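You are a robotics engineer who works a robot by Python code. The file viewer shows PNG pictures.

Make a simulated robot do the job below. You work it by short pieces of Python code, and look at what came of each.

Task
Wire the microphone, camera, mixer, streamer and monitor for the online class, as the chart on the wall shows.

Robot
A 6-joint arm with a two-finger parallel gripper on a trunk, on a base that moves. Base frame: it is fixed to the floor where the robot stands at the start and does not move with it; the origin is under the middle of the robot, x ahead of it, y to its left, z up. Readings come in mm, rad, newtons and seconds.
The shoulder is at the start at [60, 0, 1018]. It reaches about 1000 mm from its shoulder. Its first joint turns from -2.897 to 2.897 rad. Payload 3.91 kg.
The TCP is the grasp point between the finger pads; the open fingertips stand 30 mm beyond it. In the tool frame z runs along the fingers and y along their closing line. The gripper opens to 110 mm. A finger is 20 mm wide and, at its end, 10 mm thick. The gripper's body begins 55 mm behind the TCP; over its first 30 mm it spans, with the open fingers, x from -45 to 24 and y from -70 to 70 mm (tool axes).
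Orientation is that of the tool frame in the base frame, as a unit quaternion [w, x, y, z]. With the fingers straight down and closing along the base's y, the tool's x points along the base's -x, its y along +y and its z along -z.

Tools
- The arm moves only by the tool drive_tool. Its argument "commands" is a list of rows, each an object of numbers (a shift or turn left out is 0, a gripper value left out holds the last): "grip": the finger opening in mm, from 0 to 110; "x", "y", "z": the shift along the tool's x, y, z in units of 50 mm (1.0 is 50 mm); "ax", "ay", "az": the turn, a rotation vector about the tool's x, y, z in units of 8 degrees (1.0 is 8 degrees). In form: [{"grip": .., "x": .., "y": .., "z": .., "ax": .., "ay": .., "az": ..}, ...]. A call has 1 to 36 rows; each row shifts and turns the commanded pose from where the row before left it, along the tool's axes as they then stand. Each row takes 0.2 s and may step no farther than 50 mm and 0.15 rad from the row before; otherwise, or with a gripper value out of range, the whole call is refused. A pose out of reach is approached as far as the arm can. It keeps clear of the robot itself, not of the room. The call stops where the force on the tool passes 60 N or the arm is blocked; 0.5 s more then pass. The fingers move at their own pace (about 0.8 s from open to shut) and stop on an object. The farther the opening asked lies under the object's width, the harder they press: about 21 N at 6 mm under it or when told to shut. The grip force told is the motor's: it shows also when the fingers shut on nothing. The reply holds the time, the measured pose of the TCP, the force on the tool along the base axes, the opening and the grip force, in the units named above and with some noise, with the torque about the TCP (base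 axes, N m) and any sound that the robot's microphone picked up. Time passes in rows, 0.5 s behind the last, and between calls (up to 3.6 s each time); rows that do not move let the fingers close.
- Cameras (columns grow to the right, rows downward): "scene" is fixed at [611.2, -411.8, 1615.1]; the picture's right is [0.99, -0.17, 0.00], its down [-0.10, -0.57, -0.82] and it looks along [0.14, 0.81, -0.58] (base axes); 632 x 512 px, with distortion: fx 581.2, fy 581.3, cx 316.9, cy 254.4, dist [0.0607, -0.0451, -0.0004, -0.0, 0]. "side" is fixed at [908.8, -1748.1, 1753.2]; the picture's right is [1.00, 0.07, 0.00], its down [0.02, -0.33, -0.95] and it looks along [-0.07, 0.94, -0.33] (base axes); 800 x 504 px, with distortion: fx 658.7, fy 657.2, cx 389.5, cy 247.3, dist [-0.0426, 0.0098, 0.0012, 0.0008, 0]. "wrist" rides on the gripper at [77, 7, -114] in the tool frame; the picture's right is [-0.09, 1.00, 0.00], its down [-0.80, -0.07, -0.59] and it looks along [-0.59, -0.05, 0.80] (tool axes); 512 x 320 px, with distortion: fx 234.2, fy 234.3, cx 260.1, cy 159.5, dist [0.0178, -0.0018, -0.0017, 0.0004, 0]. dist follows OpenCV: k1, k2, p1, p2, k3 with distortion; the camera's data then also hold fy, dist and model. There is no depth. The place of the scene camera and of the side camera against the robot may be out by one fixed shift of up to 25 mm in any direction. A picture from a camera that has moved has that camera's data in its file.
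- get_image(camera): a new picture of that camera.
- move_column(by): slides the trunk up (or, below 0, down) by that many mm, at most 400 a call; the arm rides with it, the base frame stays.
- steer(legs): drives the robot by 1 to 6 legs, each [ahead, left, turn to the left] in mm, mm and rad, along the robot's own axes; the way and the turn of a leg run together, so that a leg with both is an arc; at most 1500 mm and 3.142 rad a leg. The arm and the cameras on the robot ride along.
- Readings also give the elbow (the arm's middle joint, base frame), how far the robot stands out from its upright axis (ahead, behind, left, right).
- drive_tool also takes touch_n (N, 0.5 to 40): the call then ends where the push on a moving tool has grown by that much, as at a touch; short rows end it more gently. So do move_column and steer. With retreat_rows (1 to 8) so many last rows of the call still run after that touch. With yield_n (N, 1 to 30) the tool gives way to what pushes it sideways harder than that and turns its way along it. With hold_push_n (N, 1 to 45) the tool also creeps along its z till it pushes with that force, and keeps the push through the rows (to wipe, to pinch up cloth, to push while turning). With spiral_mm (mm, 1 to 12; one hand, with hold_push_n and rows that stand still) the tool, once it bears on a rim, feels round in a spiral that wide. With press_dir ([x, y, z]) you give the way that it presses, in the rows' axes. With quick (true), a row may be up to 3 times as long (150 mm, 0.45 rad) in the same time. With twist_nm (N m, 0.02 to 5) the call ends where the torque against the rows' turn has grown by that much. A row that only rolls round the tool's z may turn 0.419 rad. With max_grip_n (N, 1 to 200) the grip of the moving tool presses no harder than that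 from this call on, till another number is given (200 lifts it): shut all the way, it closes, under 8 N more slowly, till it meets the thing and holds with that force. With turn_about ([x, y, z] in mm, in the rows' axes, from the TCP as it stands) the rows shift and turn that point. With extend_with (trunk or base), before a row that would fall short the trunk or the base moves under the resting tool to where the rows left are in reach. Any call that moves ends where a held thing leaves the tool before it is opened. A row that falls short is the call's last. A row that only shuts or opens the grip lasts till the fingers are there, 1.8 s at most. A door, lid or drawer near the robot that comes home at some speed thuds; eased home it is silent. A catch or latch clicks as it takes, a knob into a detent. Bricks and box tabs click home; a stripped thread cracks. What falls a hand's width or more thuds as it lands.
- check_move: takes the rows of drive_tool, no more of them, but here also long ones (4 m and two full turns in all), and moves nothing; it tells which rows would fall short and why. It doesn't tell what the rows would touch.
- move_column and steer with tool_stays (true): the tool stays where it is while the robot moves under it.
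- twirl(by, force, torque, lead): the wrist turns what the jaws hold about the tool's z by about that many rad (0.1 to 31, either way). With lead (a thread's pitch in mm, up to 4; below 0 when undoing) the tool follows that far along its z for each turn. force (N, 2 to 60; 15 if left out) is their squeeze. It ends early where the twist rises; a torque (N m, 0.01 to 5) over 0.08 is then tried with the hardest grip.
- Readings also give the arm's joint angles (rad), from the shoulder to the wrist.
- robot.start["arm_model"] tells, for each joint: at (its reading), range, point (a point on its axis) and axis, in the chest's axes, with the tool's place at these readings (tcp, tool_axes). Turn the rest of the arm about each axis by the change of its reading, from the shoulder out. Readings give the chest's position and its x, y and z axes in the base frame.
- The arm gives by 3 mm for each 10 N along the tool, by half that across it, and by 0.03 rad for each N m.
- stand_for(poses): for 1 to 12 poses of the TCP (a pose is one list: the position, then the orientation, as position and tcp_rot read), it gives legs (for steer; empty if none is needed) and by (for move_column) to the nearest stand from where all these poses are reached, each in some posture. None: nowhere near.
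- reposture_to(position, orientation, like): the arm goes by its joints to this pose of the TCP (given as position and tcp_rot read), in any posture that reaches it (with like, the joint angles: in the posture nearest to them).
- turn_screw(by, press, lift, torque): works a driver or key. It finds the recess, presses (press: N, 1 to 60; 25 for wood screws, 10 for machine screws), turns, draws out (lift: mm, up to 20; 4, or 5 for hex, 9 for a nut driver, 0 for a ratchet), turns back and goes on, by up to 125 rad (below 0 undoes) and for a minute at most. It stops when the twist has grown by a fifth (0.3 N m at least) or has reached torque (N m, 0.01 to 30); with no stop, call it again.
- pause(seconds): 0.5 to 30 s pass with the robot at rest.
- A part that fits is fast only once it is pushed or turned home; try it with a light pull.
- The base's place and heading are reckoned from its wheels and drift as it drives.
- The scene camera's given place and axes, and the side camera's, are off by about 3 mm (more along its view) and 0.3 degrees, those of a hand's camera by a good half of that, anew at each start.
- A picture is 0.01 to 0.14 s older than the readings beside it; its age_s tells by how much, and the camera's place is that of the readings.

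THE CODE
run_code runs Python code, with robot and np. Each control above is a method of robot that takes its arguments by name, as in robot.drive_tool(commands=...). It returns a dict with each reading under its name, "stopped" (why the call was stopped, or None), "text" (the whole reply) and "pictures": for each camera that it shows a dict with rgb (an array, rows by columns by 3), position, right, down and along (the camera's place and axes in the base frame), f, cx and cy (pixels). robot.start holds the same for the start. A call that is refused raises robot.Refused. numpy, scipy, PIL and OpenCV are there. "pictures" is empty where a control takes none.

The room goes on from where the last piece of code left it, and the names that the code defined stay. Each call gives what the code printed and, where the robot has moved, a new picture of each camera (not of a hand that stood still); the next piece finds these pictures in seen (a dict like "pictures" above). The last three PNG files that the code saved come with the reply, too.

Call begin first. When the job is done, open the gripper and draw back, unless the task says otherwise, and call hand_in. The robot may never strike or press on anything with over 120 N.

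Request:
begin()

```text
The code runs in /workdir/runs/start0.
t: 0.0
position: [485.3, -144.8, 1051.4]
tcp_rot: [0.001, 0.0, 1.0, 0.0]
contact_force: [0.5, 0.0, -0.1]
moment: [0.0, -0.04, 0.03]
opening: 110.1
grip_force: 0.0
joint angles: [0.18, 0.408, 0.0, 1.529, 0.0, 1.204, -0.18]
elbow: [182.4, -22.0, 1432.1]
trunk travel left (down, up): [-433.0, 107.0]
robot x, y, heading: [-1.4, 4.3, 0.001]
stands out: [543.0, 280.0, 280.0, 280.0]
chest position: [0.8, -0.9, 1018.3]
chest axes: [[1.0, 0.0, -0.0008], [0.0, 1.0, 0.0003], [0.0008, -0.0003, 1.0]]
at 0 s; pictures: scene, wrist, side
```

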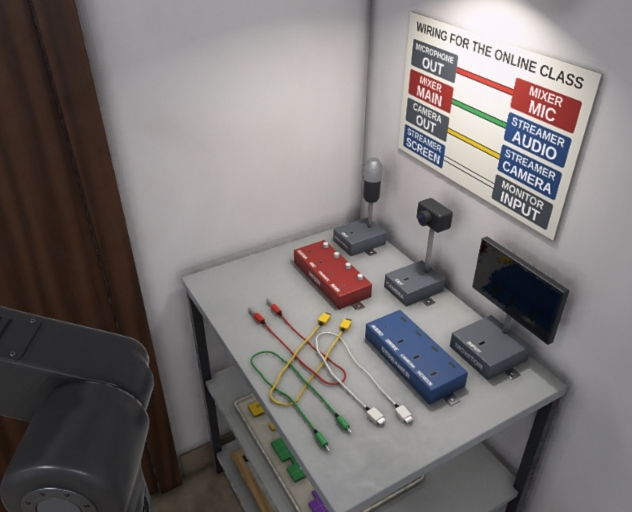

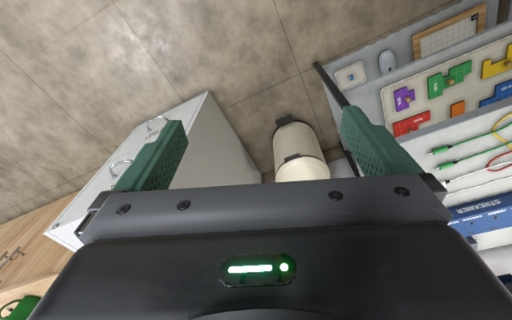

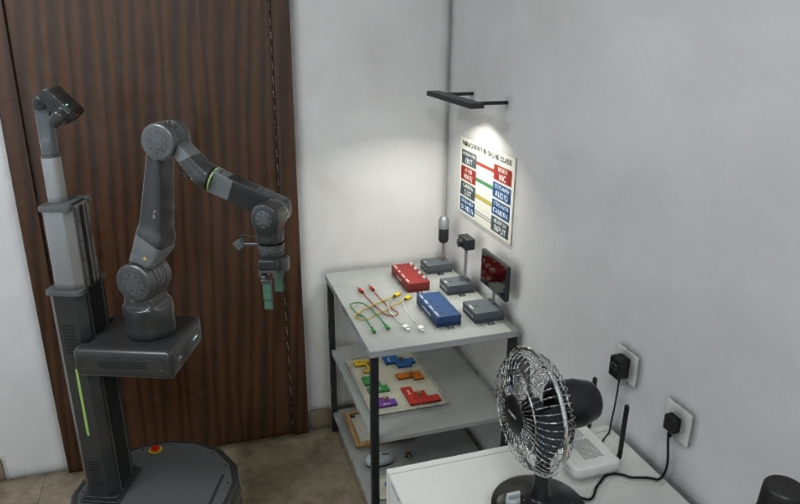

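```python
import cv2, json
from PIL import Image
s=robot.start
print(s.keys())
print(s['arm_model'])
for k,v in s['pictures'].items():
    print(k,{a:(b if a!='rgb' else b.shape) for a,b in v.items()})
def up(img,box,k,name):
    x0,y0,x1,y1=box
    im=Image.fromarray(img[y0:y1,x0:x1]).resize((int((x1-x0)*k),int((y1-y0)*k)),Image.LANCZOS)
    im.save(name)
sc=s['pictures']['scene']['rgb']
up(sc,(230,200,560,470),4,'a.png')
up(sc,(380,0,620,250),4,'b.png')
up(s['pictures']['side']['rgb'],(310,120,540,370),5,'c.png')
```

```text
dict_keys(['stopped', 'text', 't', 'position', 'tcp_rot', 'contact_force', 'moment', 'opening', 'grip_force', 'joint angles', 'elbow', 'trunk travel left (down, up)', 'robot x, y, heading', 'stands out', 'chest position', 'chest axes', 'pictures', 'arm_model'])
{'at': [0.17925, 0.40911, 0.0, 1.52856, 0.00017, 1.20375, -0.17994], 'range': [[-2.86234, 2.86234], [-1.46608, 2.05949], [0.0, 0.0], [0.03491, 2.6529], [-2.86234, 2.86234], [-2.00713, 2.00713], [-3.00197, 3.00197]], 'point': [[59.3, 0.3, -179.8], [59.2, 0.3, 0.2], [109.6, -8.8, 118.6], [182.0, -21.8, 414.7], [270.2, -37.8, 326.8], [483.5, -142.7, 239.2], [483.6, -142.7, 169.2]], 'axis': [[0.0008, -0.0003, -1.0], [0.1782, 0.984, -0.0002], [0.0, 0.0, 0.0], [0.1782, 0.984, -0.0002], [0.9188, -0.1665, -0.3579], [0.1783, 0.984, 0.0001], [0.001, -0.0001, -1.0]], 'slides': [False, False, False, False, False, False, False], 'tcp': [483.7, -142.7, 34.2], 'tool_axes': [[-1.0, -0.0007, -0.001], [-0.0007, 1.0, -0.0001], [0.001, -0.0001, -1.0]]}
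scene {'position': array([ 611.2, -411.8, 1615.1]), 'right': array([ 0.9852, -0.1715,  0.    ]), 'down': array([-0.0988, -0.5678, -0.8172]), 'along': array([ 0.1402,  0.8051, -0.5764]), 'f': 581.2, 'cx': 316.9, 'cy': 254.4, 'fy': 581.3, 'dist': array([ 0.0607, -0.0451, -0.0004, -0.    ,  0.    ]), 'model': 'radial', 'age_s': 0.026, 'rgb': (512, 632, 3)}
wrist {'position': array([ 409.9, -138.6, 1165.6]), 'right': array([ 8.710e-02,  9.962e-01, -2.000e-04]), 'down': array([ 0.8019, -0.07  ,  0.5934]), 'along': array([ 0.5911, -0.0519, -0.8049]), 'f': 234.2, 'cx': 260.1, 'cy': 159.5, 'fy': 234.3, 'dist': array([ 0.0178, -0.0018, -0.0017,  0.0004,  0.    ]), 'model': 'radial', 'age_s': 0.017, 'rgb': (320, 512, 3)}
side {'position': array([  908.8, -1748.1,  1753.2]), 'right': array([0.9976, 0.0692, 0.    ]), 'down': array([ 0.0226, -0.3257, -0.9452]), 'along': array([-0.0654,  0.9429, -0.3265]), 'f': 658.7, 'cx': 389.5, 'cy': 247.3, 'fy': 657.2, 'dist': array([-0.0426,  0.0098,  0.0012,  0.0008,  0.    ]), 'model': 'radial', 'age_s': 0.025, 'rgb': (504, 800, 3)}
at 0 s; pictures: a.png, b.png, c.png
```

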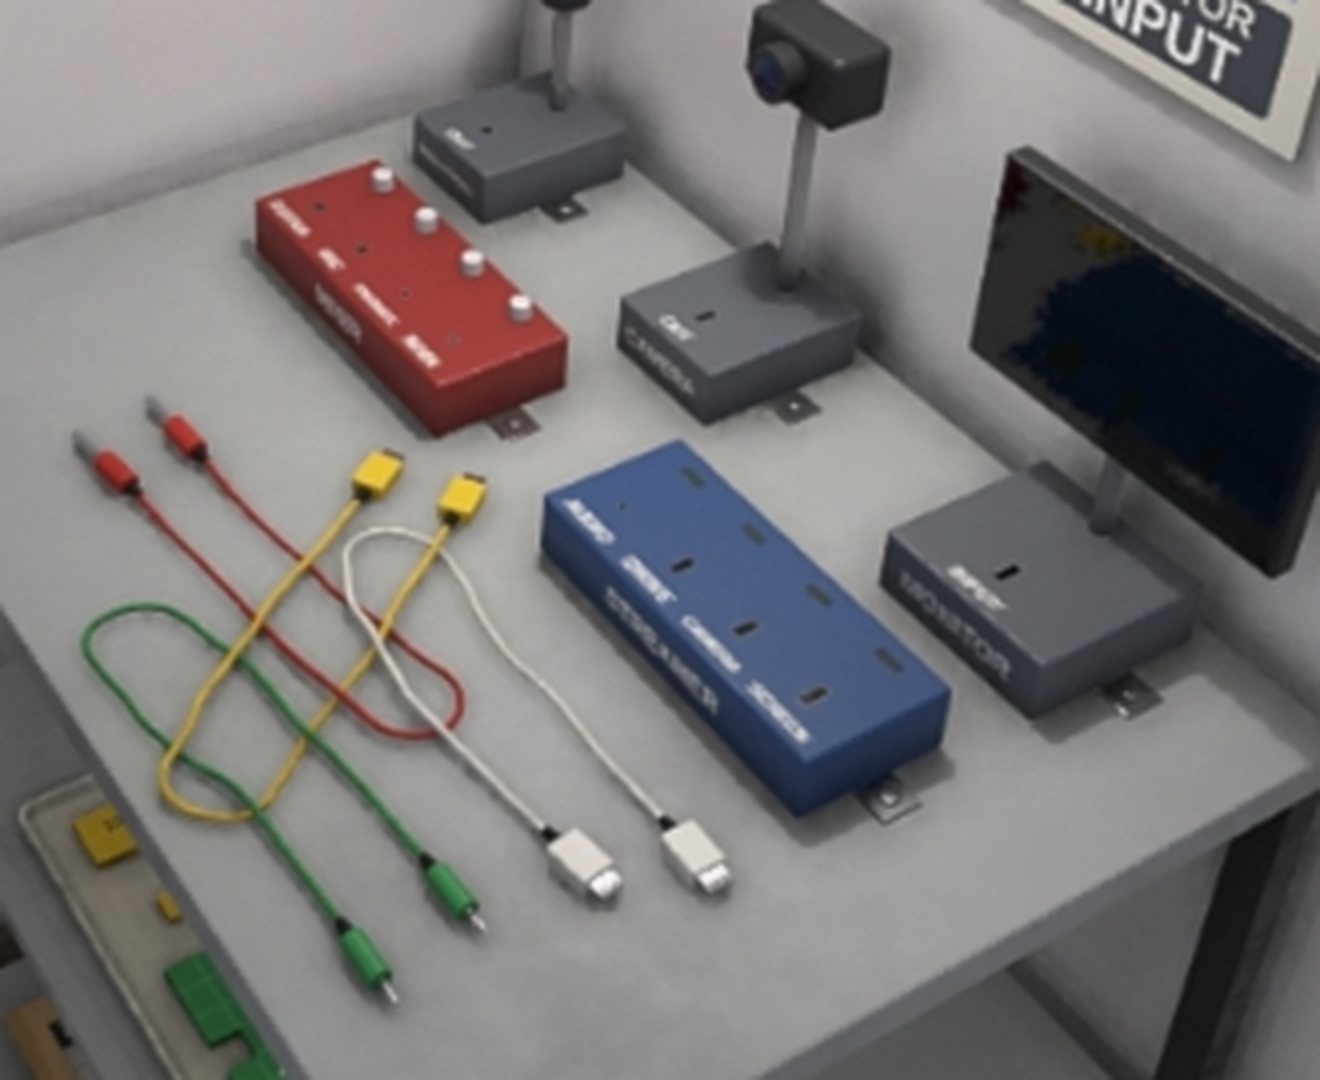

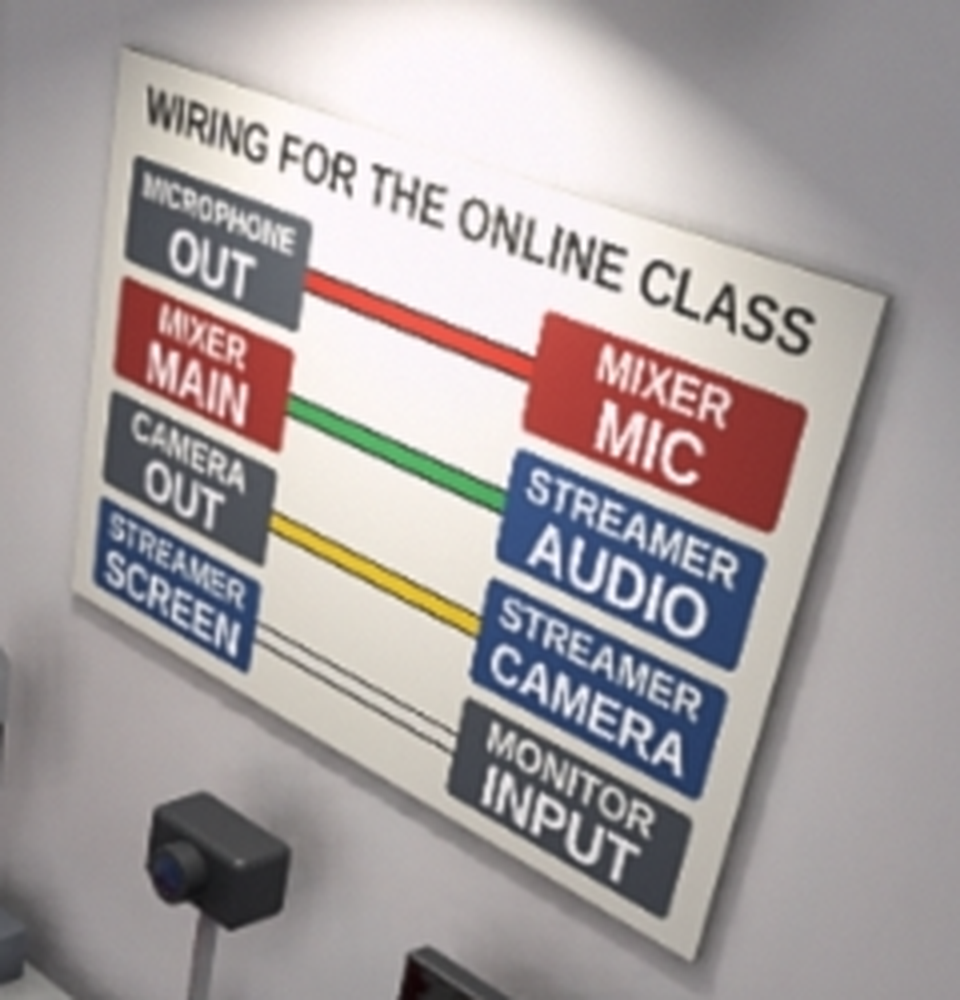

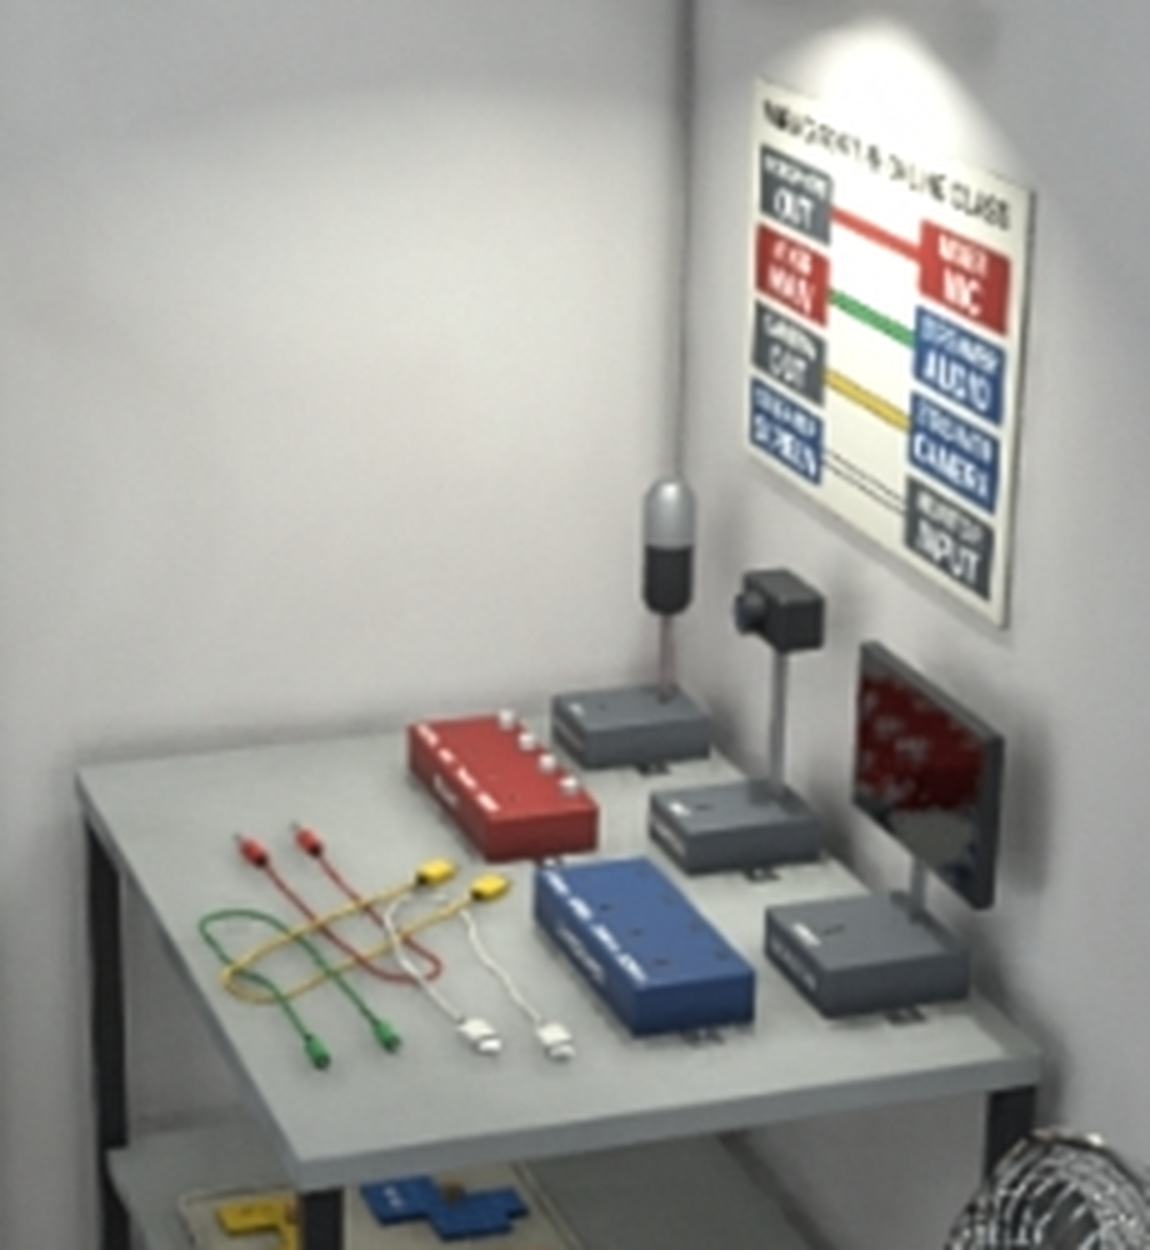

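```python
from scipy.spatial.transform import Rotation as Rot
np.set_printoptions(precision=3,suppress=True,linewidth=160)
def Kof(c): return np.array([[c['f'],0,c['cx']],[0,c.get('fy',c['f']),c['cy']],[0,0,1.]])
def Rof(c):
    M=np.array([c['right'],c['down'],c['along']],float)
    u,_,vt=np.linalg.svd(M); return u@vt
def ray(c,uv):
    p=cv2.undistortPoints(np.array([[uv]],float),Kof(c),np.array(c['dist'],float))[0,0]
    d=Rof(c).T@np.array([p[0],p[1],1.]); return np.array(c['position'],float),d/np.linalg.norm(d)
def proj(c,P):
    P=np.atleast_2d(np.array(P,float))
    Q=(P-np.array(c['position']))@Rof(c).T
    return cv2.projectPoints(Q,np.zeros(3),np.zeros(3),Kof(c),np.array(c['dist'],float))[0][:,0]
def tri(obs):
    A=np.zeros((3,3));b=np.zeros(3);rs=[]
    for c,uv in obs:
        o,d=ray(c,uv);M=np.eye(3)-np.outer(d,d);A+=M;b+=M@o;rs.append((o,M))
    P=np.linalg.solve(A,b)
    return P,[round(float(np.linalg.norm(M@(P-o))),2) for o,M in rs]
def onz(c,uv,z):
    o,d=ray(c,uv);return o+d*(z-o[2])/d[2]
S0=s['pictures']['scene'];D0=s['pictures']['side']
fa=lambda x,y:(230+(x+.5)/4-.5,200+(y+.5)/4-.5)
fc=lambda x,y:(310+(x+.5)/5-.5,120+(y+.5)/5-.5)
pts={'g1':((366,957),(316,1048)),'g2':((452,890),(386,1034)),'w1':((582,860),(478,1032)),'w2':((694,852),(553,1038)),
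'y1':((378,474),(434,872)),'y2':((462,497),(488,886)),'r1':((115,470),(253,852)),'r2':((184,436),(309,841)),
'st_c1':((806,762),(637,994)),'st_c2':((950,690),(752,985)),'st_c3':((545,495),(536,867)),'st_c4':((679,440),(642,858)),
'mon':((1006,572),(833,930)),'cam':((705,316),(705,806)),'mic':((487,130),(602,706)),'mixc':((436,385),(487,822)),'mixc2':((257,203),(409,725)),
'monTL':((1012,153),(864,645)),'monB':((1277,575),(984,908))}
for k,(a,b) in pts.items(): print(k,*tri([(S0,fa(*a)),(D0,fc(*b))]))
print('tab',*tri([(S0,(182,276)),(D0,fc(77,768))]))
print('tab',*tri([(S0,(568,388)),(D0,fc(1040,1055))]))
print('mictop',*tri([(S0,(373.5,158)),(D0,fc(668,478))]))
print('camtop',*tri([(S0,(434,205)),(D0,fc(782,580))]))
print('chart',*tri([(S0,(602,74)),(D0,fc(1033,190))]))
print('chart',*tri([(S0,(554,240)),(D0,fc(1003,625))]))
```

```text
g1 [722.006 202.088 792.65 ] [3.78, 3.78]
g2 [765.662 231.678 790.06 ] [3.51, 3.51]
w1 [825.984 237.617 790.58 ] [2.87, 2.87]
w2 [876.015 234.101 789.736] [2.98, 2.98]
y1 [781.957 497.769 794.881] [3.82, 3.82]
y2 [822.427 472.338 795.484] [3.12, 3.12]
r1 [644.81  524.696 795.315] [4.24, 4.24]
r2 [684.472 543.613 797.428] [3.46, 3.46]
st_c1 [931.288 253.829 814.906] [3.42, 3.42]
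st_c2 [1010.354  285.601  811.019] [5.74, 5.74]
st_c3 [856.972 433.349 827.352] [1.59, 1.59]
st_c4 [934.258 463.083 825.414] [3.41, 3.41]
mon [1064.198  346.031  823.541] [1.69, 1.69]
cam [980.076 562.809 826.111] [1.61, 1.61]
mic [900.385 759.63  832.017] [1.61, 1.61]
mixc [819.551 531.627 822.509] [4.03, 4.03]
mixc2 [748.455 704.303 832.636] [2.56, 2.56]
monTL [1083.69   452.761  994.987] [0.97, 0.97]
monB [1157.307  279.266  871.331] [0.49, 0.49]
tab [481.398 712.711 785.116] [5.08, 5.08]
tab [1197.186  245.297  782.32 ] [2.08, 2.08]
mictop [ 948.482  770.934 1022.404] [1.54, 1.54]
camtop [1031.007  580.793  999.879] [0.47, 0.47]
chart [1169.101  360.83  1335.62 ] [2.27, 2.27]
chart [1167.508  359.065 1042.972] [0.04, 0.04]
at 0 s; pictures: none, as the robot has not moved
```

```python
print(onz(D0,fc(302,1165),783), onz(D0,fc(77,768),783), onz(D0,fc(1040,1055),783))
print(onz(S0,(182,276),783), onz(S0,(568,388),783), onz(S0,(335,510),783))
AM=s['arm_model']
def fk(q,chest=None):
    # returns tcp pos, R, joint points in base frame
    if chest is None: chest=(np.array(last['chest position']),np.array(last['chest axes']).T)
    R=np.eye(3);t=np.zeros(3);P=[]
    for i in range(7):
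        p=np.array(AM['point'][i]);a=np.array(AM['axis'][i])
        P.append(R@p+t)
        if np.linalg.norm(a)<.5: continue
        Ri=Rot.from_rotvec(a/np.linalg.norm(a)*(q[i]-AM['at'][i])).as_matrix()
        t=t+R@(p-Ri@p);R=R@Ri
    pos=R@np.array(AM['tcp'])+t;Rt=R@np.array(AM['tool_axes']).T
    c,C=chest
    return C@pos+c,C@Rt,np.array(P)@C.T+c
last=s
print(fk(s['joint angles']))
def q2R(q): return Rot.from_quat([q[1],q[2],q[3],q[0]]).as_matrix()
def R2q(R):
    q=Rot.from_matrix(R).as_quat(); return [float(q[3]),float(q[0]),float(q[1]),float(q[2])]
up(D0['rgb'],(200,160,330,330),7,'a.png')
up(s['pictures']['wrist']['rgb'],(0,0,512,320),2.5,'b.png')
print([m for m in dir(robot) if not m.startswith('_')])
```

```text
[723.379  55.508 783.   ] [476.02  714.546 783.   ] [1195.118  240.552  783.   ]
[485.785 718.038 783.   ] [1199.15   246.344  783.   ] [725.005  81.257 783.   ]
(array([ 484.166, -143.915, 1052.432]), array([[-1.   , -0.   ,  0.001],
       [-0.   ,  1.   , -0.   ],
       [-0.001, -0.   , -1.   ]]), array([[  59.956,   -0.546,  838.453],
       [  60.   ,   -0.6  , 1018.453],
       [ 110.359,   -9.75 , 1136.867],
       [ 182.662,  -22.834, 1432.986],
       [ 270.838,  -38.885, 1345.071],
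       [ 484.051, -143.93 , 1257.433],
       [ 484.122, -143.925, 1187.432]]))
['Refused', 'start']
at 0 s; pictures: a.png, b.png
```

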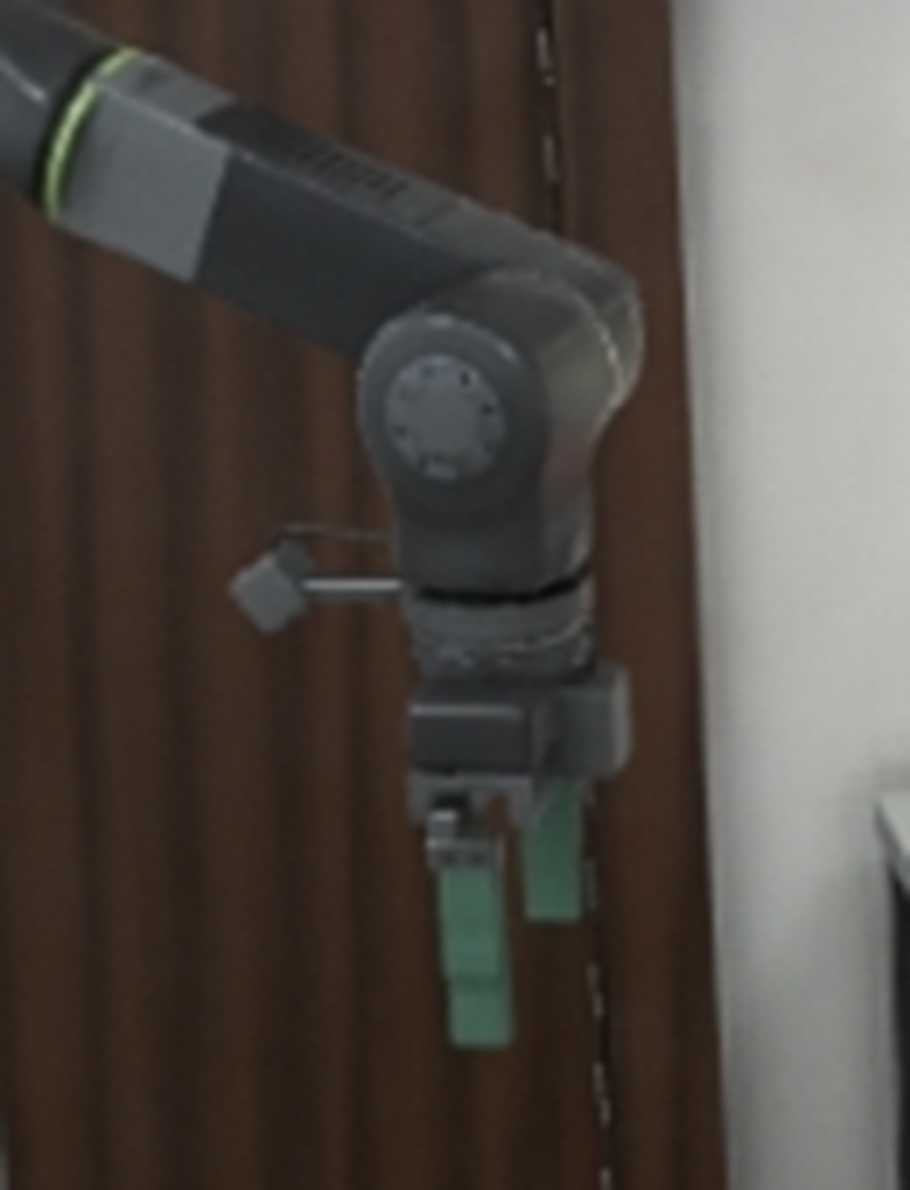

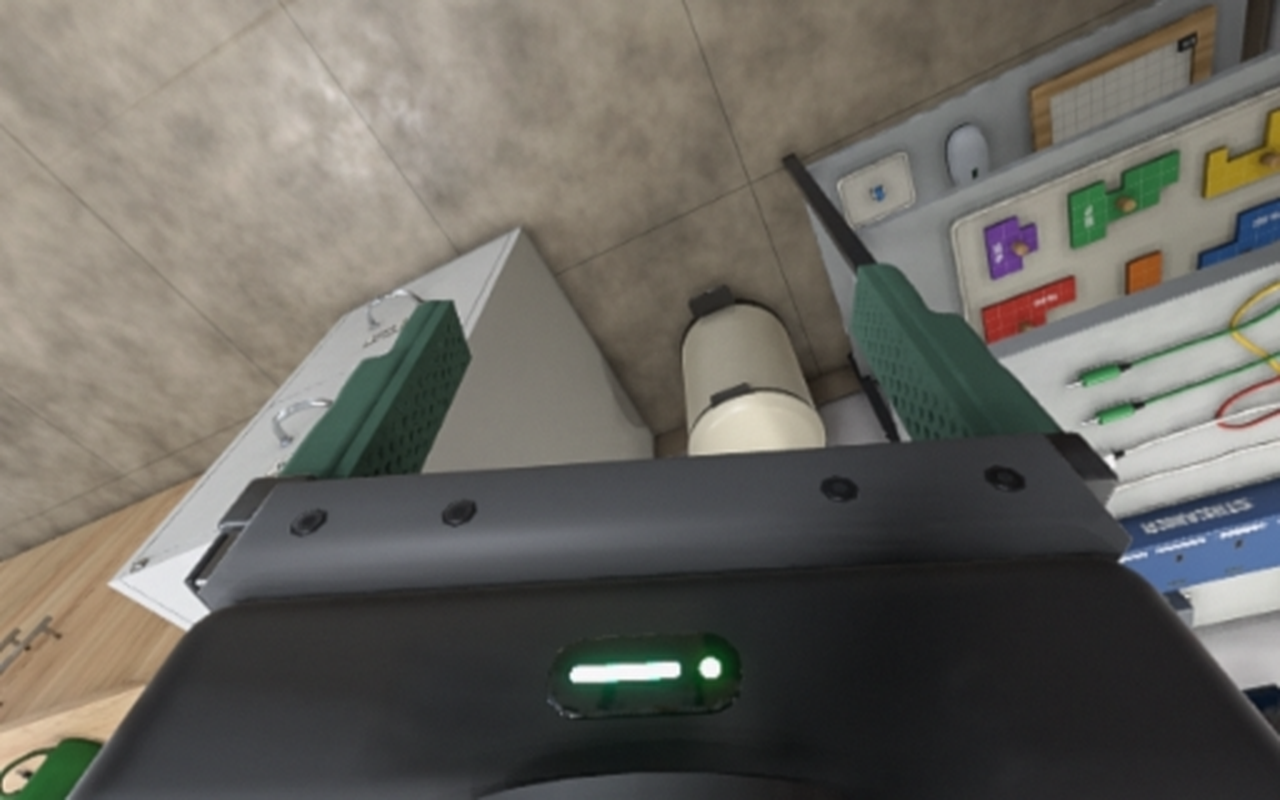

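```python
W0=s['pictures']['wrist']
Rt=q2R(s['tcp_rot']);pt=np.array(s['position'])
def toolray(c,uv,pt,Rt):
    o,d=ray(c,uv);return Rt.T@(o-pt),Rt.T@d
print('cam in tool',Rt.T@(W0['position']-pt), Rof(W0)@Rt)
for nm,uv in {'railL':(275,483),'railR':(1045,435),'railL2':(212,606),'railR2':(1130,540),'bodyL':(205,620),'bodyR':(1135,570),'bodyL2':(75,798),'bodyR2':(1279,730)}.items():
    o,d=toolray(W0,((uv[0]+.5)/2.5-.5,(uv[1]+.5)/2.5-.5),pt,Rt)
    print(nm,o+d*(24-o[0])/d[0])
for nm,uv in {'tipL+':(453,301),'tipL-':(470,357),'tipR+':(860,267),'tipR-':(852,330)}.items():
    o,d=toolray(W0,((uv[0]+.5)/2.5-.5,(uv[1]+.5)/2.5-.5),pt,Rt)
    print(nm,o+d*(np.sign(d[1])*55-o[1])/d[1])
TH=np.radians(21)
U=np.array([np.cos(TH),np.sin(TH),0]);V=np.array([-np.sin(TH),np.cos(TH),0]);Z=np.array([0,0,1.])
T=np.array([U,V,Z]).T
def uv(P): return T.T@np.array(P)
def W(u,v,z): return T@np.array([u,v,z],float)
for k,(a,b) in pts.items(): print(k,uv(tri([(S0,fa(*a)),(D0,fc(*b))])[0]))
print(uv([723,55,0]),uv([480,715,0]),uv([1197,243,0]))
```

```text
cam in tool [  75.171    6.2   -114.351] [[-0.087  0.996  0.   ]
 [-0.803 -0.07  -0.592]
 [-0.59  -0.052  0.806]]
railL [ 24.    -48.881 -57.388]
railR [ 24.     50.923 -57.758]
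railL2 [ 24.    -45.637 -76.363]
railR2 [ 24.     50.49  -74.355]
bodyL [ 24.    -45.325 -78.056]
bodyR [ 24.     48.699 -77.921]
bodyL2 [ 24.    -45.863 -94.302]
bodyR2 [ 24.     49.599 -92.649]
tipL+ [  5.92  -55.     32.901]
tipL- [-11.995 -55.     32.268]
tipR+ [ 7.668 55.    29.832]
tipR- [-10.916  55.     29.45 ]
g1 [746.473 -70.078 792.65 ]
g2 [797.833 -58.099 790.06 ]
w1 [856.276 -74.172 790.58 ]
w2 [901.725 -95.383 789.736]
y1 [908.404 184.479 794.881]
y2 [937.072 146.234 795.484]
r1 [790.016 258.766 795.315]
r2 [833.823 262.213 797.428]
st_c1 [960.396 -96.774 814.906]
st_c2 [1045.597  -95.447  811.019]
st_c3 [955.351  97.455 827.352]
st_c4 [1038.159   97.517  825.414]
mon [1117.521  -58.327  823.541]
cam [1116.672  174.199  826.111]
mic [1112.809  386.506  832.017]
mixc [955.635 202.616 822.509]
mixc2 [951.143 389.301 832.636]
monTL [1173.967   34.329  994.987]
monB [1180.519 -154.024  871.331]
[ 694.689 -207.753    0.   ] [704.352 495.493   0.   ] [1204.579 -202.106    0.   ]
at 0 s; pictures: none, as the robot has not moved
```

```python
def show(r,extra=True):
    global last
    last=r
    p=np.array(r['position']);R=q2R(r['tcp_rot'])
    print('t %.1f'%r['t'],'stopped:',r['stopped'],'uvz',uv(p).round(1),'F',uv(r['contact_force']).round(1),'M',uv(r['moment']).round(2),'open',r['opening'],'gf',r['grip_force'])
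    if extra: print('   z',uv(R[:,2]).round(3),'x',uv(R[:,0]).round(3),'q',np.array(r['joint angles']).round(2))
    for l in r['text'].split('\n'):
        if any(w in l.lower() for w in ['sound','click','thud','heard','short','spiral','sank','left the']): print('   >>',l)
r=robot.steer(legs=[[0,0,float(TH)],[350,140,0]])
print(r['text']);show(r)
```

```text
t: 3.8
position: [782.3, 293.3, 1050.4]
tcp_rot: [-0.001, -0.181, 0.984, 0.0]
contact_force: [0.0, 0.0, 0.6]
moment: [0.01, 0.02, 0.03]
opening: 110.1
grip_force: 0.0
joint angles: [0.18, 0.41, 0.0, 1.529, 0.0, 1.204, -0.18]
elbow: [459.3, 296.3, 1431.7]
trunk travel left (down, up): [-433.0, 107.0]
robot x, y, heading: [275.8, 254.1, 0.366]
stands out: [543.0, 280.0, 280.0, 280.0]
chest position: [279.8, 253.5, 1019.6]
chest axes: [[0.9343, 0.3564, -0.001], [-0.3564, 0.9343, 0.0003], [0.001, 0.0001, 1.0]]
t 3.8 stopped: None uvz [ 835.4   -6.5 1050.4] F [0.  0.  0.6] M [0.02 0.02 0.03] open 110.1 gf 0.0
   z [-0.002  0.    -1.   ] x [-1.     0.003  0.002] q [ 0.18  0.41  0.    1.53  0.    1.2  -0.18]
at 4 s; pictures: scene, wrist, side
```

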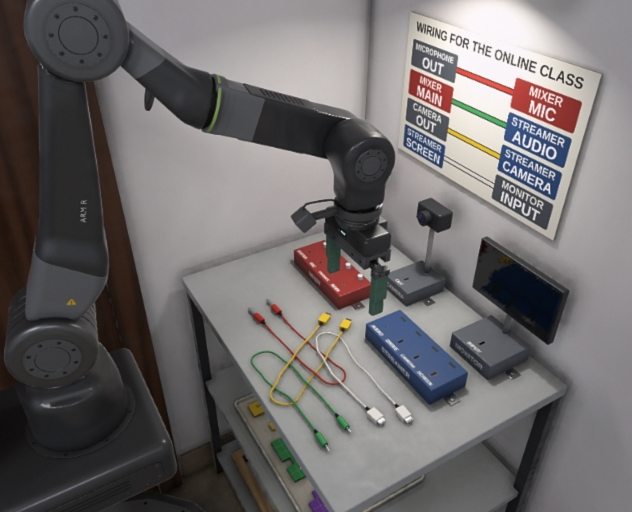

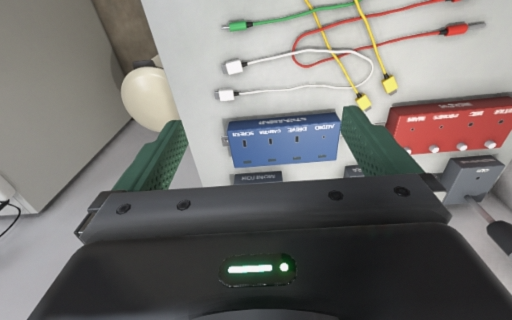

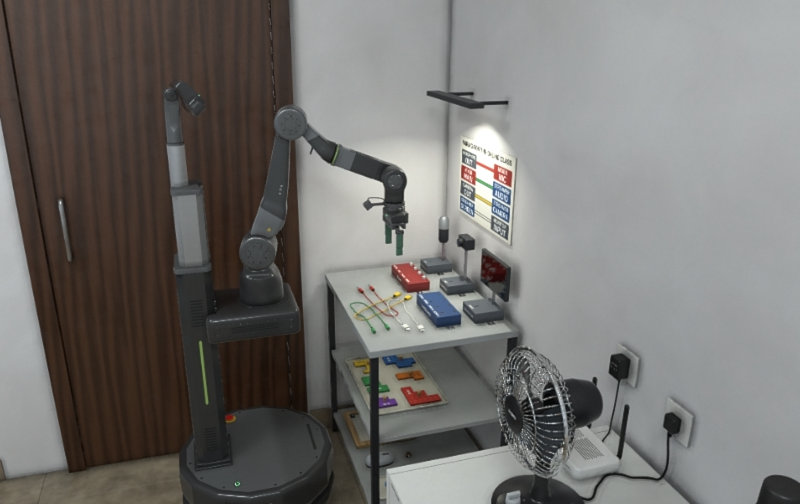

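```python
from scipy.optimize import least_squares
def cur(): return np.array(last['position'],float),q2R(last['tcp_rot'])
def Rtool(z,x):
    # z,x in uvz
    z=T@np.array(z,float);z/=np.linalg.norm(z);x=T@np.array(x,float);x-=z*(x@z);x/=np.linalg.norm(x)
    return np.array([x,np.cross(z,x),z]).T
def mkrows(p0,R0,p1,R1,step=25,astep=0.1,n=None):
    rv=Rot.from_matrix(R0.T@R1).as_rotvec();d=p1-p0
    if n is None: n=max(1,int(np.ceil(max(np.linalg.norm(d)/step,np.linalg.norm(rv)/astep))))
    rows=[];R=R0.copy()
    for i in range(n):
        dl=R.T@(d/n)/50;a=np.degrees(rv/n)/8
        rows.append(dict(x=float(dl[0]),y=float(dl[1]),z=float(dl[2]),ax=float(a[0]),ay=float(a[1]),az=float(a[2])))
        R=R@Rot.from_rotvec(rv/n).as_matrix()
    return rows
LO=np.array([r_[0] for r_ in AM['range']]);HI=np.array([r_[1] for r_ in AM['range']])
IDX=[0,1,3,4,5,6]
def ik(p,R,q0,chest=None):
    def f(x):
        q=np.zeros(7);q[IDX]=x;pp,RR,_=fk(q,chest)
        return np.r_[pp-p,200*Rot.from_matrix(RR@R.T).as_rotvec()]
    o=least_squares(f,np.array(q0)[IDX],method='lm');q=np.zeros(7);q[IDX]=o.x
    return q,np.linalg.norm(o.fun)
def simpath(poses,q0=None,start=None,chest=None,verbose=True):
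    q=np.array(last['joint angles'] if q0 is None else q0);p0,R0=cur() if start is None else start
    ok=True
    for p1,R1 in poses:
        rv=Rot.from_matrix(R0.T@R1).as_rotvec();n=max(2,int(max(np.linalg.norm(p1-p0)/25,np.linalg.norm(rv)/.1))+1)
        mj=0;mm=9;me=0
        for i in range(1,n+1):
            qn,e=ik(p0+(p1-p0)*i/n,R0@Rot.from_rotvec(rv*i/n).as_matrix(),q,chest)
            mj=max(mj,abs(qn-q).max());q=qn;me=max(me,e)
            mm=min(mm,np.minimum(q-LO,HI-q)[IDX].min())
        if verbose: print('  q',q.round(2),'maxjump %.2f margin %.2f err %.1f'%(mj,mm,me),'wrist',uv(fk(q,chest)[2][5]).round(),'elbow',uv(fk(q,chest)[2][3]).round())
        ok&=(mm>0.03 and me<1 and mj<0.45)
        p0,R0=p1,R1
    return ok,q
rs=[robot.pause(seconds=0.5) for i in range(5)]
for r in rs: print(r['position'],r['tcp_rot'],r['joint angles'],r['chest position'],fk(r['joint angles'],(np.array(r['chest position']),np.array(r['chest axes']).T))[0])
for i in range(4):
    g=robot.get_image(camera='wrist');c=g['pictures']['wrist'];print(c['position'],c['along'],g.get('position'))
print(g['text'])
```

```text
[782.2, 293.4, 1050.5] [-0.001, -0.181, 0.984, -0.001] [0.18, 0.41, 0.0, 1.529, 0.0, 1.204, -0.18] [279.7, 253.5, 1019.6] [ 782.347  292.164 1052.846]
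[782.2, 293.4, 1050.6] [-0.001, -0.181, 0.984, -0.001] [0.18, 0.41, 0.0, 1.529, 0.0, 1.204, -0.18] [279.8, 253.5, 1019.6] [ 782.447  292.164 1052.846]
[782.2, 293.4, 1050.6] [-0.001, -0.181, 0.984, -0.001] [0.18, 0.41, 0.0, 1.529, 0.0, 1.204, -0.18] [279.8, 253.5, 1019.6] [ 782.447  292.164 1052.846]
[782.2, 293.4, 1050.6] [-0.001, -0.181, 0.984, -0.001] [0.18, 0.41, 0.0, 1.529, 0.0, 1.204, -0.18] [279.7, 253.5, 1019.6] [ 782.347  292.164 1052.846]
[782.2, 293.4, 1050.6] [-0.001, -0.181, 0.984, -0.001] [0.18, 0.41, 0.0, 1.529, 0.0, 1.204, -0.18] [279.7, 253.5, 1019.6] [ 782.347  292.164 1052.846]
[ 710.   270.5 1165.3] [ 0.57   0.163 -0.805] None
[ 710.   270.5 1165.3] [ 0.57   0.163 -0.805] None
[ 710.   270.5 1165.3] [ 0.57   0.163 -0.805] None
[ 710.   270.5 1165.3] [ 0.57   0.163 -0.805] None
taken
at 6 s; pictures: scene, wrist, side
```

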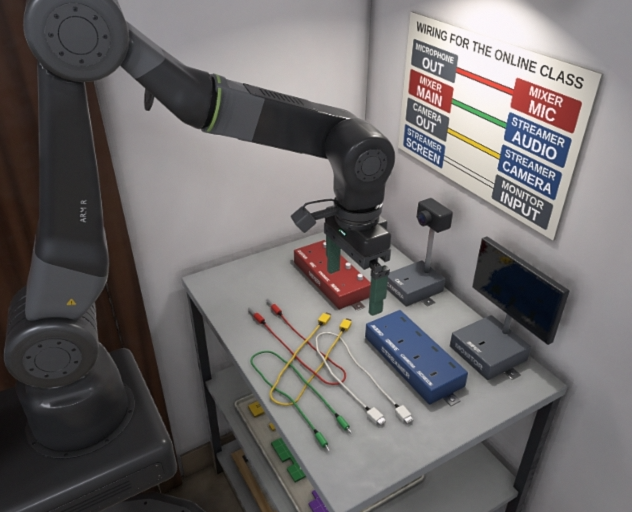

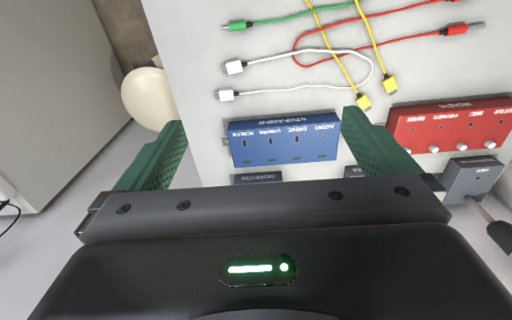

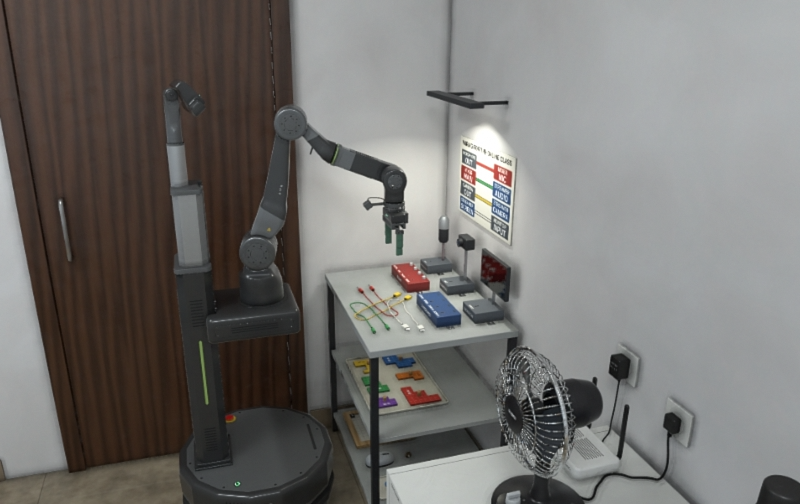

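```python
def go(p1,R1=None,step=25,astep=0.1,grip=None,hold=0,quiet=False,check=True,**kw):
    p0,R0=cur()
    if R1 is None: R1=R0
    p1=np.array(p1,float)
    if check:
        ok,_=simpath([(p1,R1)],verbose=False)
        if not ok:
            simpath([(p1,R1)]);raise RuntimeError('path not ok')
    rows=mkrows(p0,R0,p1,R1,step,astep)+[dict(x=0.) for _ in range(hold)]
    if grip is not None: rows[0]['grip']=float(grip)
    while rows:
        r=robot.drive_tool(commands=rows[:36],**kw);rows=rows[36:]
        globals()['last']=r
        if r['stopped']: break
    if not quiet or r['stopped']:
        show(r);p,R=cur();print('   err',uv(p-p1).round(1),np.degrees(Rot.from_matrix(R@R1.T).magnitude()).round(2))
    return r
shots={}
def snap(name=None,cam='wrist',n=4):
    cs=[robot.get_image(camera=cam)['pictures'][cam] for _ in range(n)]
    c=dict(cs[-1]);c['f32']=np.mean([x['rgb'].astype(np.float32) for x in cs],0);c['rgb']=c['f32'].round().astype(np.uint8)
    c['tcp']=cur();c['opening']=last['opening']
    if name: shots[name]=c
    return c
def crop(c,box,k,name=None,grid=True,gamma=1,marks=None):
    x0,y0,x1,y1=[int(b) for b in box]
    img=c['rgb'] if isinstance(c,dict) else c
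    M=np.array([[k,0,-k*(x0-.5)-.5],[0,k,-k*(y0-.5)-.5]],float)
    im=cv2.warpAffine(img,M,(int((x1-x0)*k),int((y1-y0)*k)),flags=cv2.INTER_CUBIC)
    if gamma!=1: im=(255*(im/255.)**gamma).astype(np.uint8)
    im=np.ascontiguousarray(im)
    if grid:
        st=10 if k>=5 else (20 if k>=3 else 50)
        for x in range((x0//st+1)*st,x1,st):
            X=int(round(k*(x-x0+.5)-.5));cv2.line(im,(X,0),(X,8),(255,0,255),1);cv2.putText(im,str(x),(X-12,20),0,.38,(255,0,255),1)
        for y in range((y0//st+1)*st,y1,st):
            Y=int(round(k*(y-y0+.5)-.5));cv2.line(im,(0,Y),(8,Y),(255,0,255),1);cv2.putText(im,str(y),(10,Y+4),0,.38,(255,0,255),1)
    if marks is not None:
        for m in marks:
            cv2.drawMarker(im,(int(round(k*(m[0]-x0+.5)-.5)),int(round(k*(m[1]-y0+.5)-.5))),(0,255,255),cv2.MARKER_CROSS,9,1)
    if name: Image.fromarray(im).save(name)
    return im
Rdown=Rtool([0,0,-1],[-1,0,0])
go(W(880,-80,870),Rdown)
c=snap('s1');crop(c,(60,0,460,200),3.5,'a.png')
```

```text
t 9.0 stopped: None uvz [879.6 -79.8 871. ] F [-0.1  0.4 -0.3] M [0.01 0.02 0.01] open 110.1 gf 0.0
   z [-0.002  0.    -1.   ] x [-1.     0.003  0.002] q [ 0.3   0.8   0.    1.49  0.    0.85 -0.31]
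   err [-0.4  0.2  1. ] 0.19
at 9 s; pictures: scene, wrist, side, a.png
```

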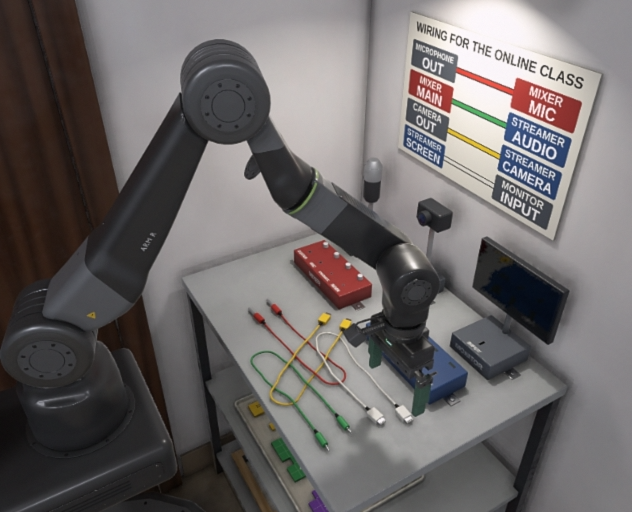

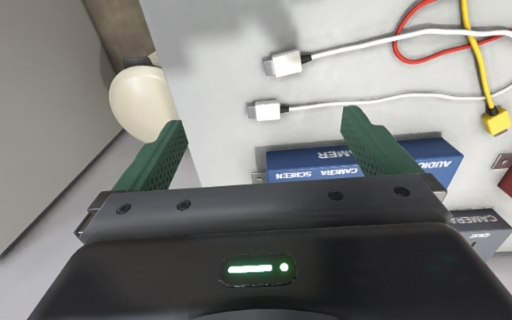

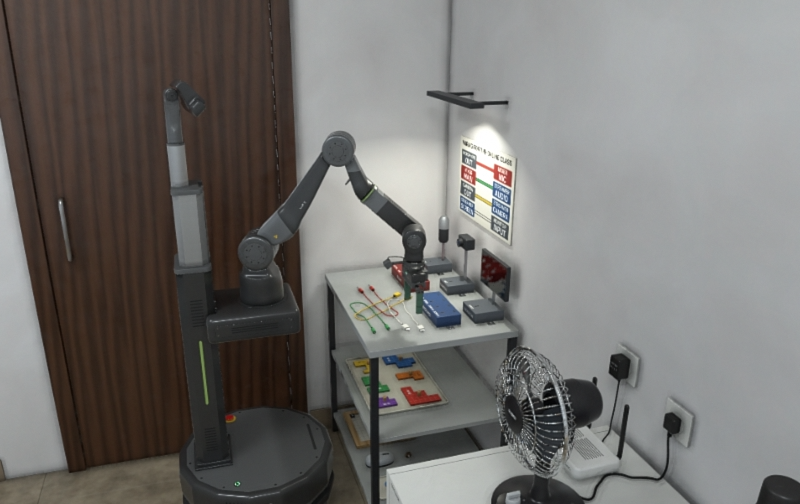

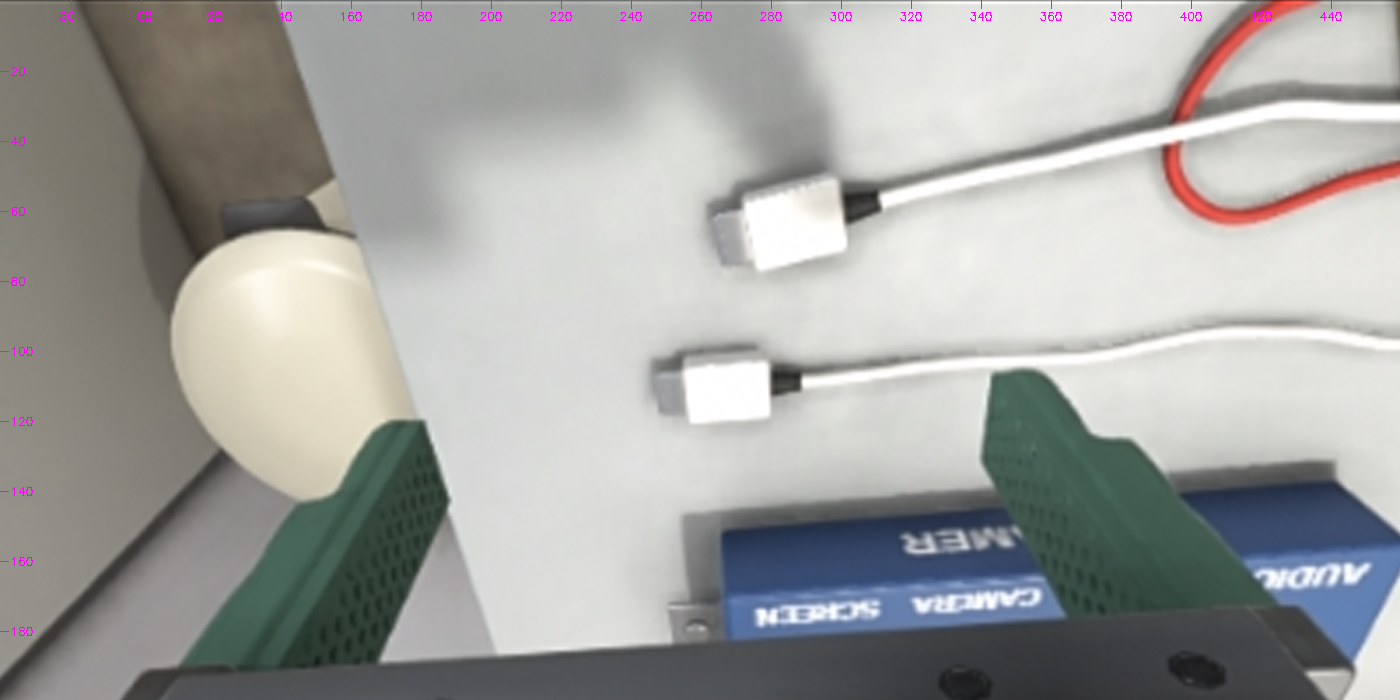

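```python
go(W(940,-50,885),Rdown)
go(W(1010,-45,875),Rdown)
c=snap('s2');crop(c,(170,40,370,160),7,'a.png')
go(W(1050,-20,875),Rdown)
c=snap('s3');crop(c,(170,0,400,120),6,'b.png')
```

```text
t 10.1 stopped: None uvz [941.2 -49.7 886.1] F [ 0.4  0.7 -0.1] M [-0.02 -0.02 -0.01] open 110.1 gf 0.1
   z [-0.004 -0.001 -1.   ] x [-1.     0.003  0.004] q [ 0.22  0.85  0.    1.32  0.    0.96 -0.22]
   err [1.2 0.3 1.1] 0.3
t 11.2 stopped: None uvz [1007.1  -45.5  876.5] F [-0.  -1.2 -0.3] M [0.   0.   0.01] open 110.1 gf 0.0
   z [ 0.003 -0.005 -1.   ] x [-1.    -0.006 -0.003] q [ 0.19  0.97  0.    1.1  -0.    1.06 -0.2 ]
   err [-2.9 -0.5  1.5] 0.45
t 12.1 stopped: None uvz [1051.8  -19.5  875.4] F [-0.9  0.1  0.7] M [0.02 0.05 0.  ] open 110.1 gf 0.1
   z [ 0.001  0.004 -1.   ] x [-1.     0.    -0.001] q [ 0.14  1.05  0.    0.95  0.    1.14 -0.14]
   err [1.8 0.5 0.4] 0.23
at 12 s; pictures: scene, wrist, side, a.png, b.png
```

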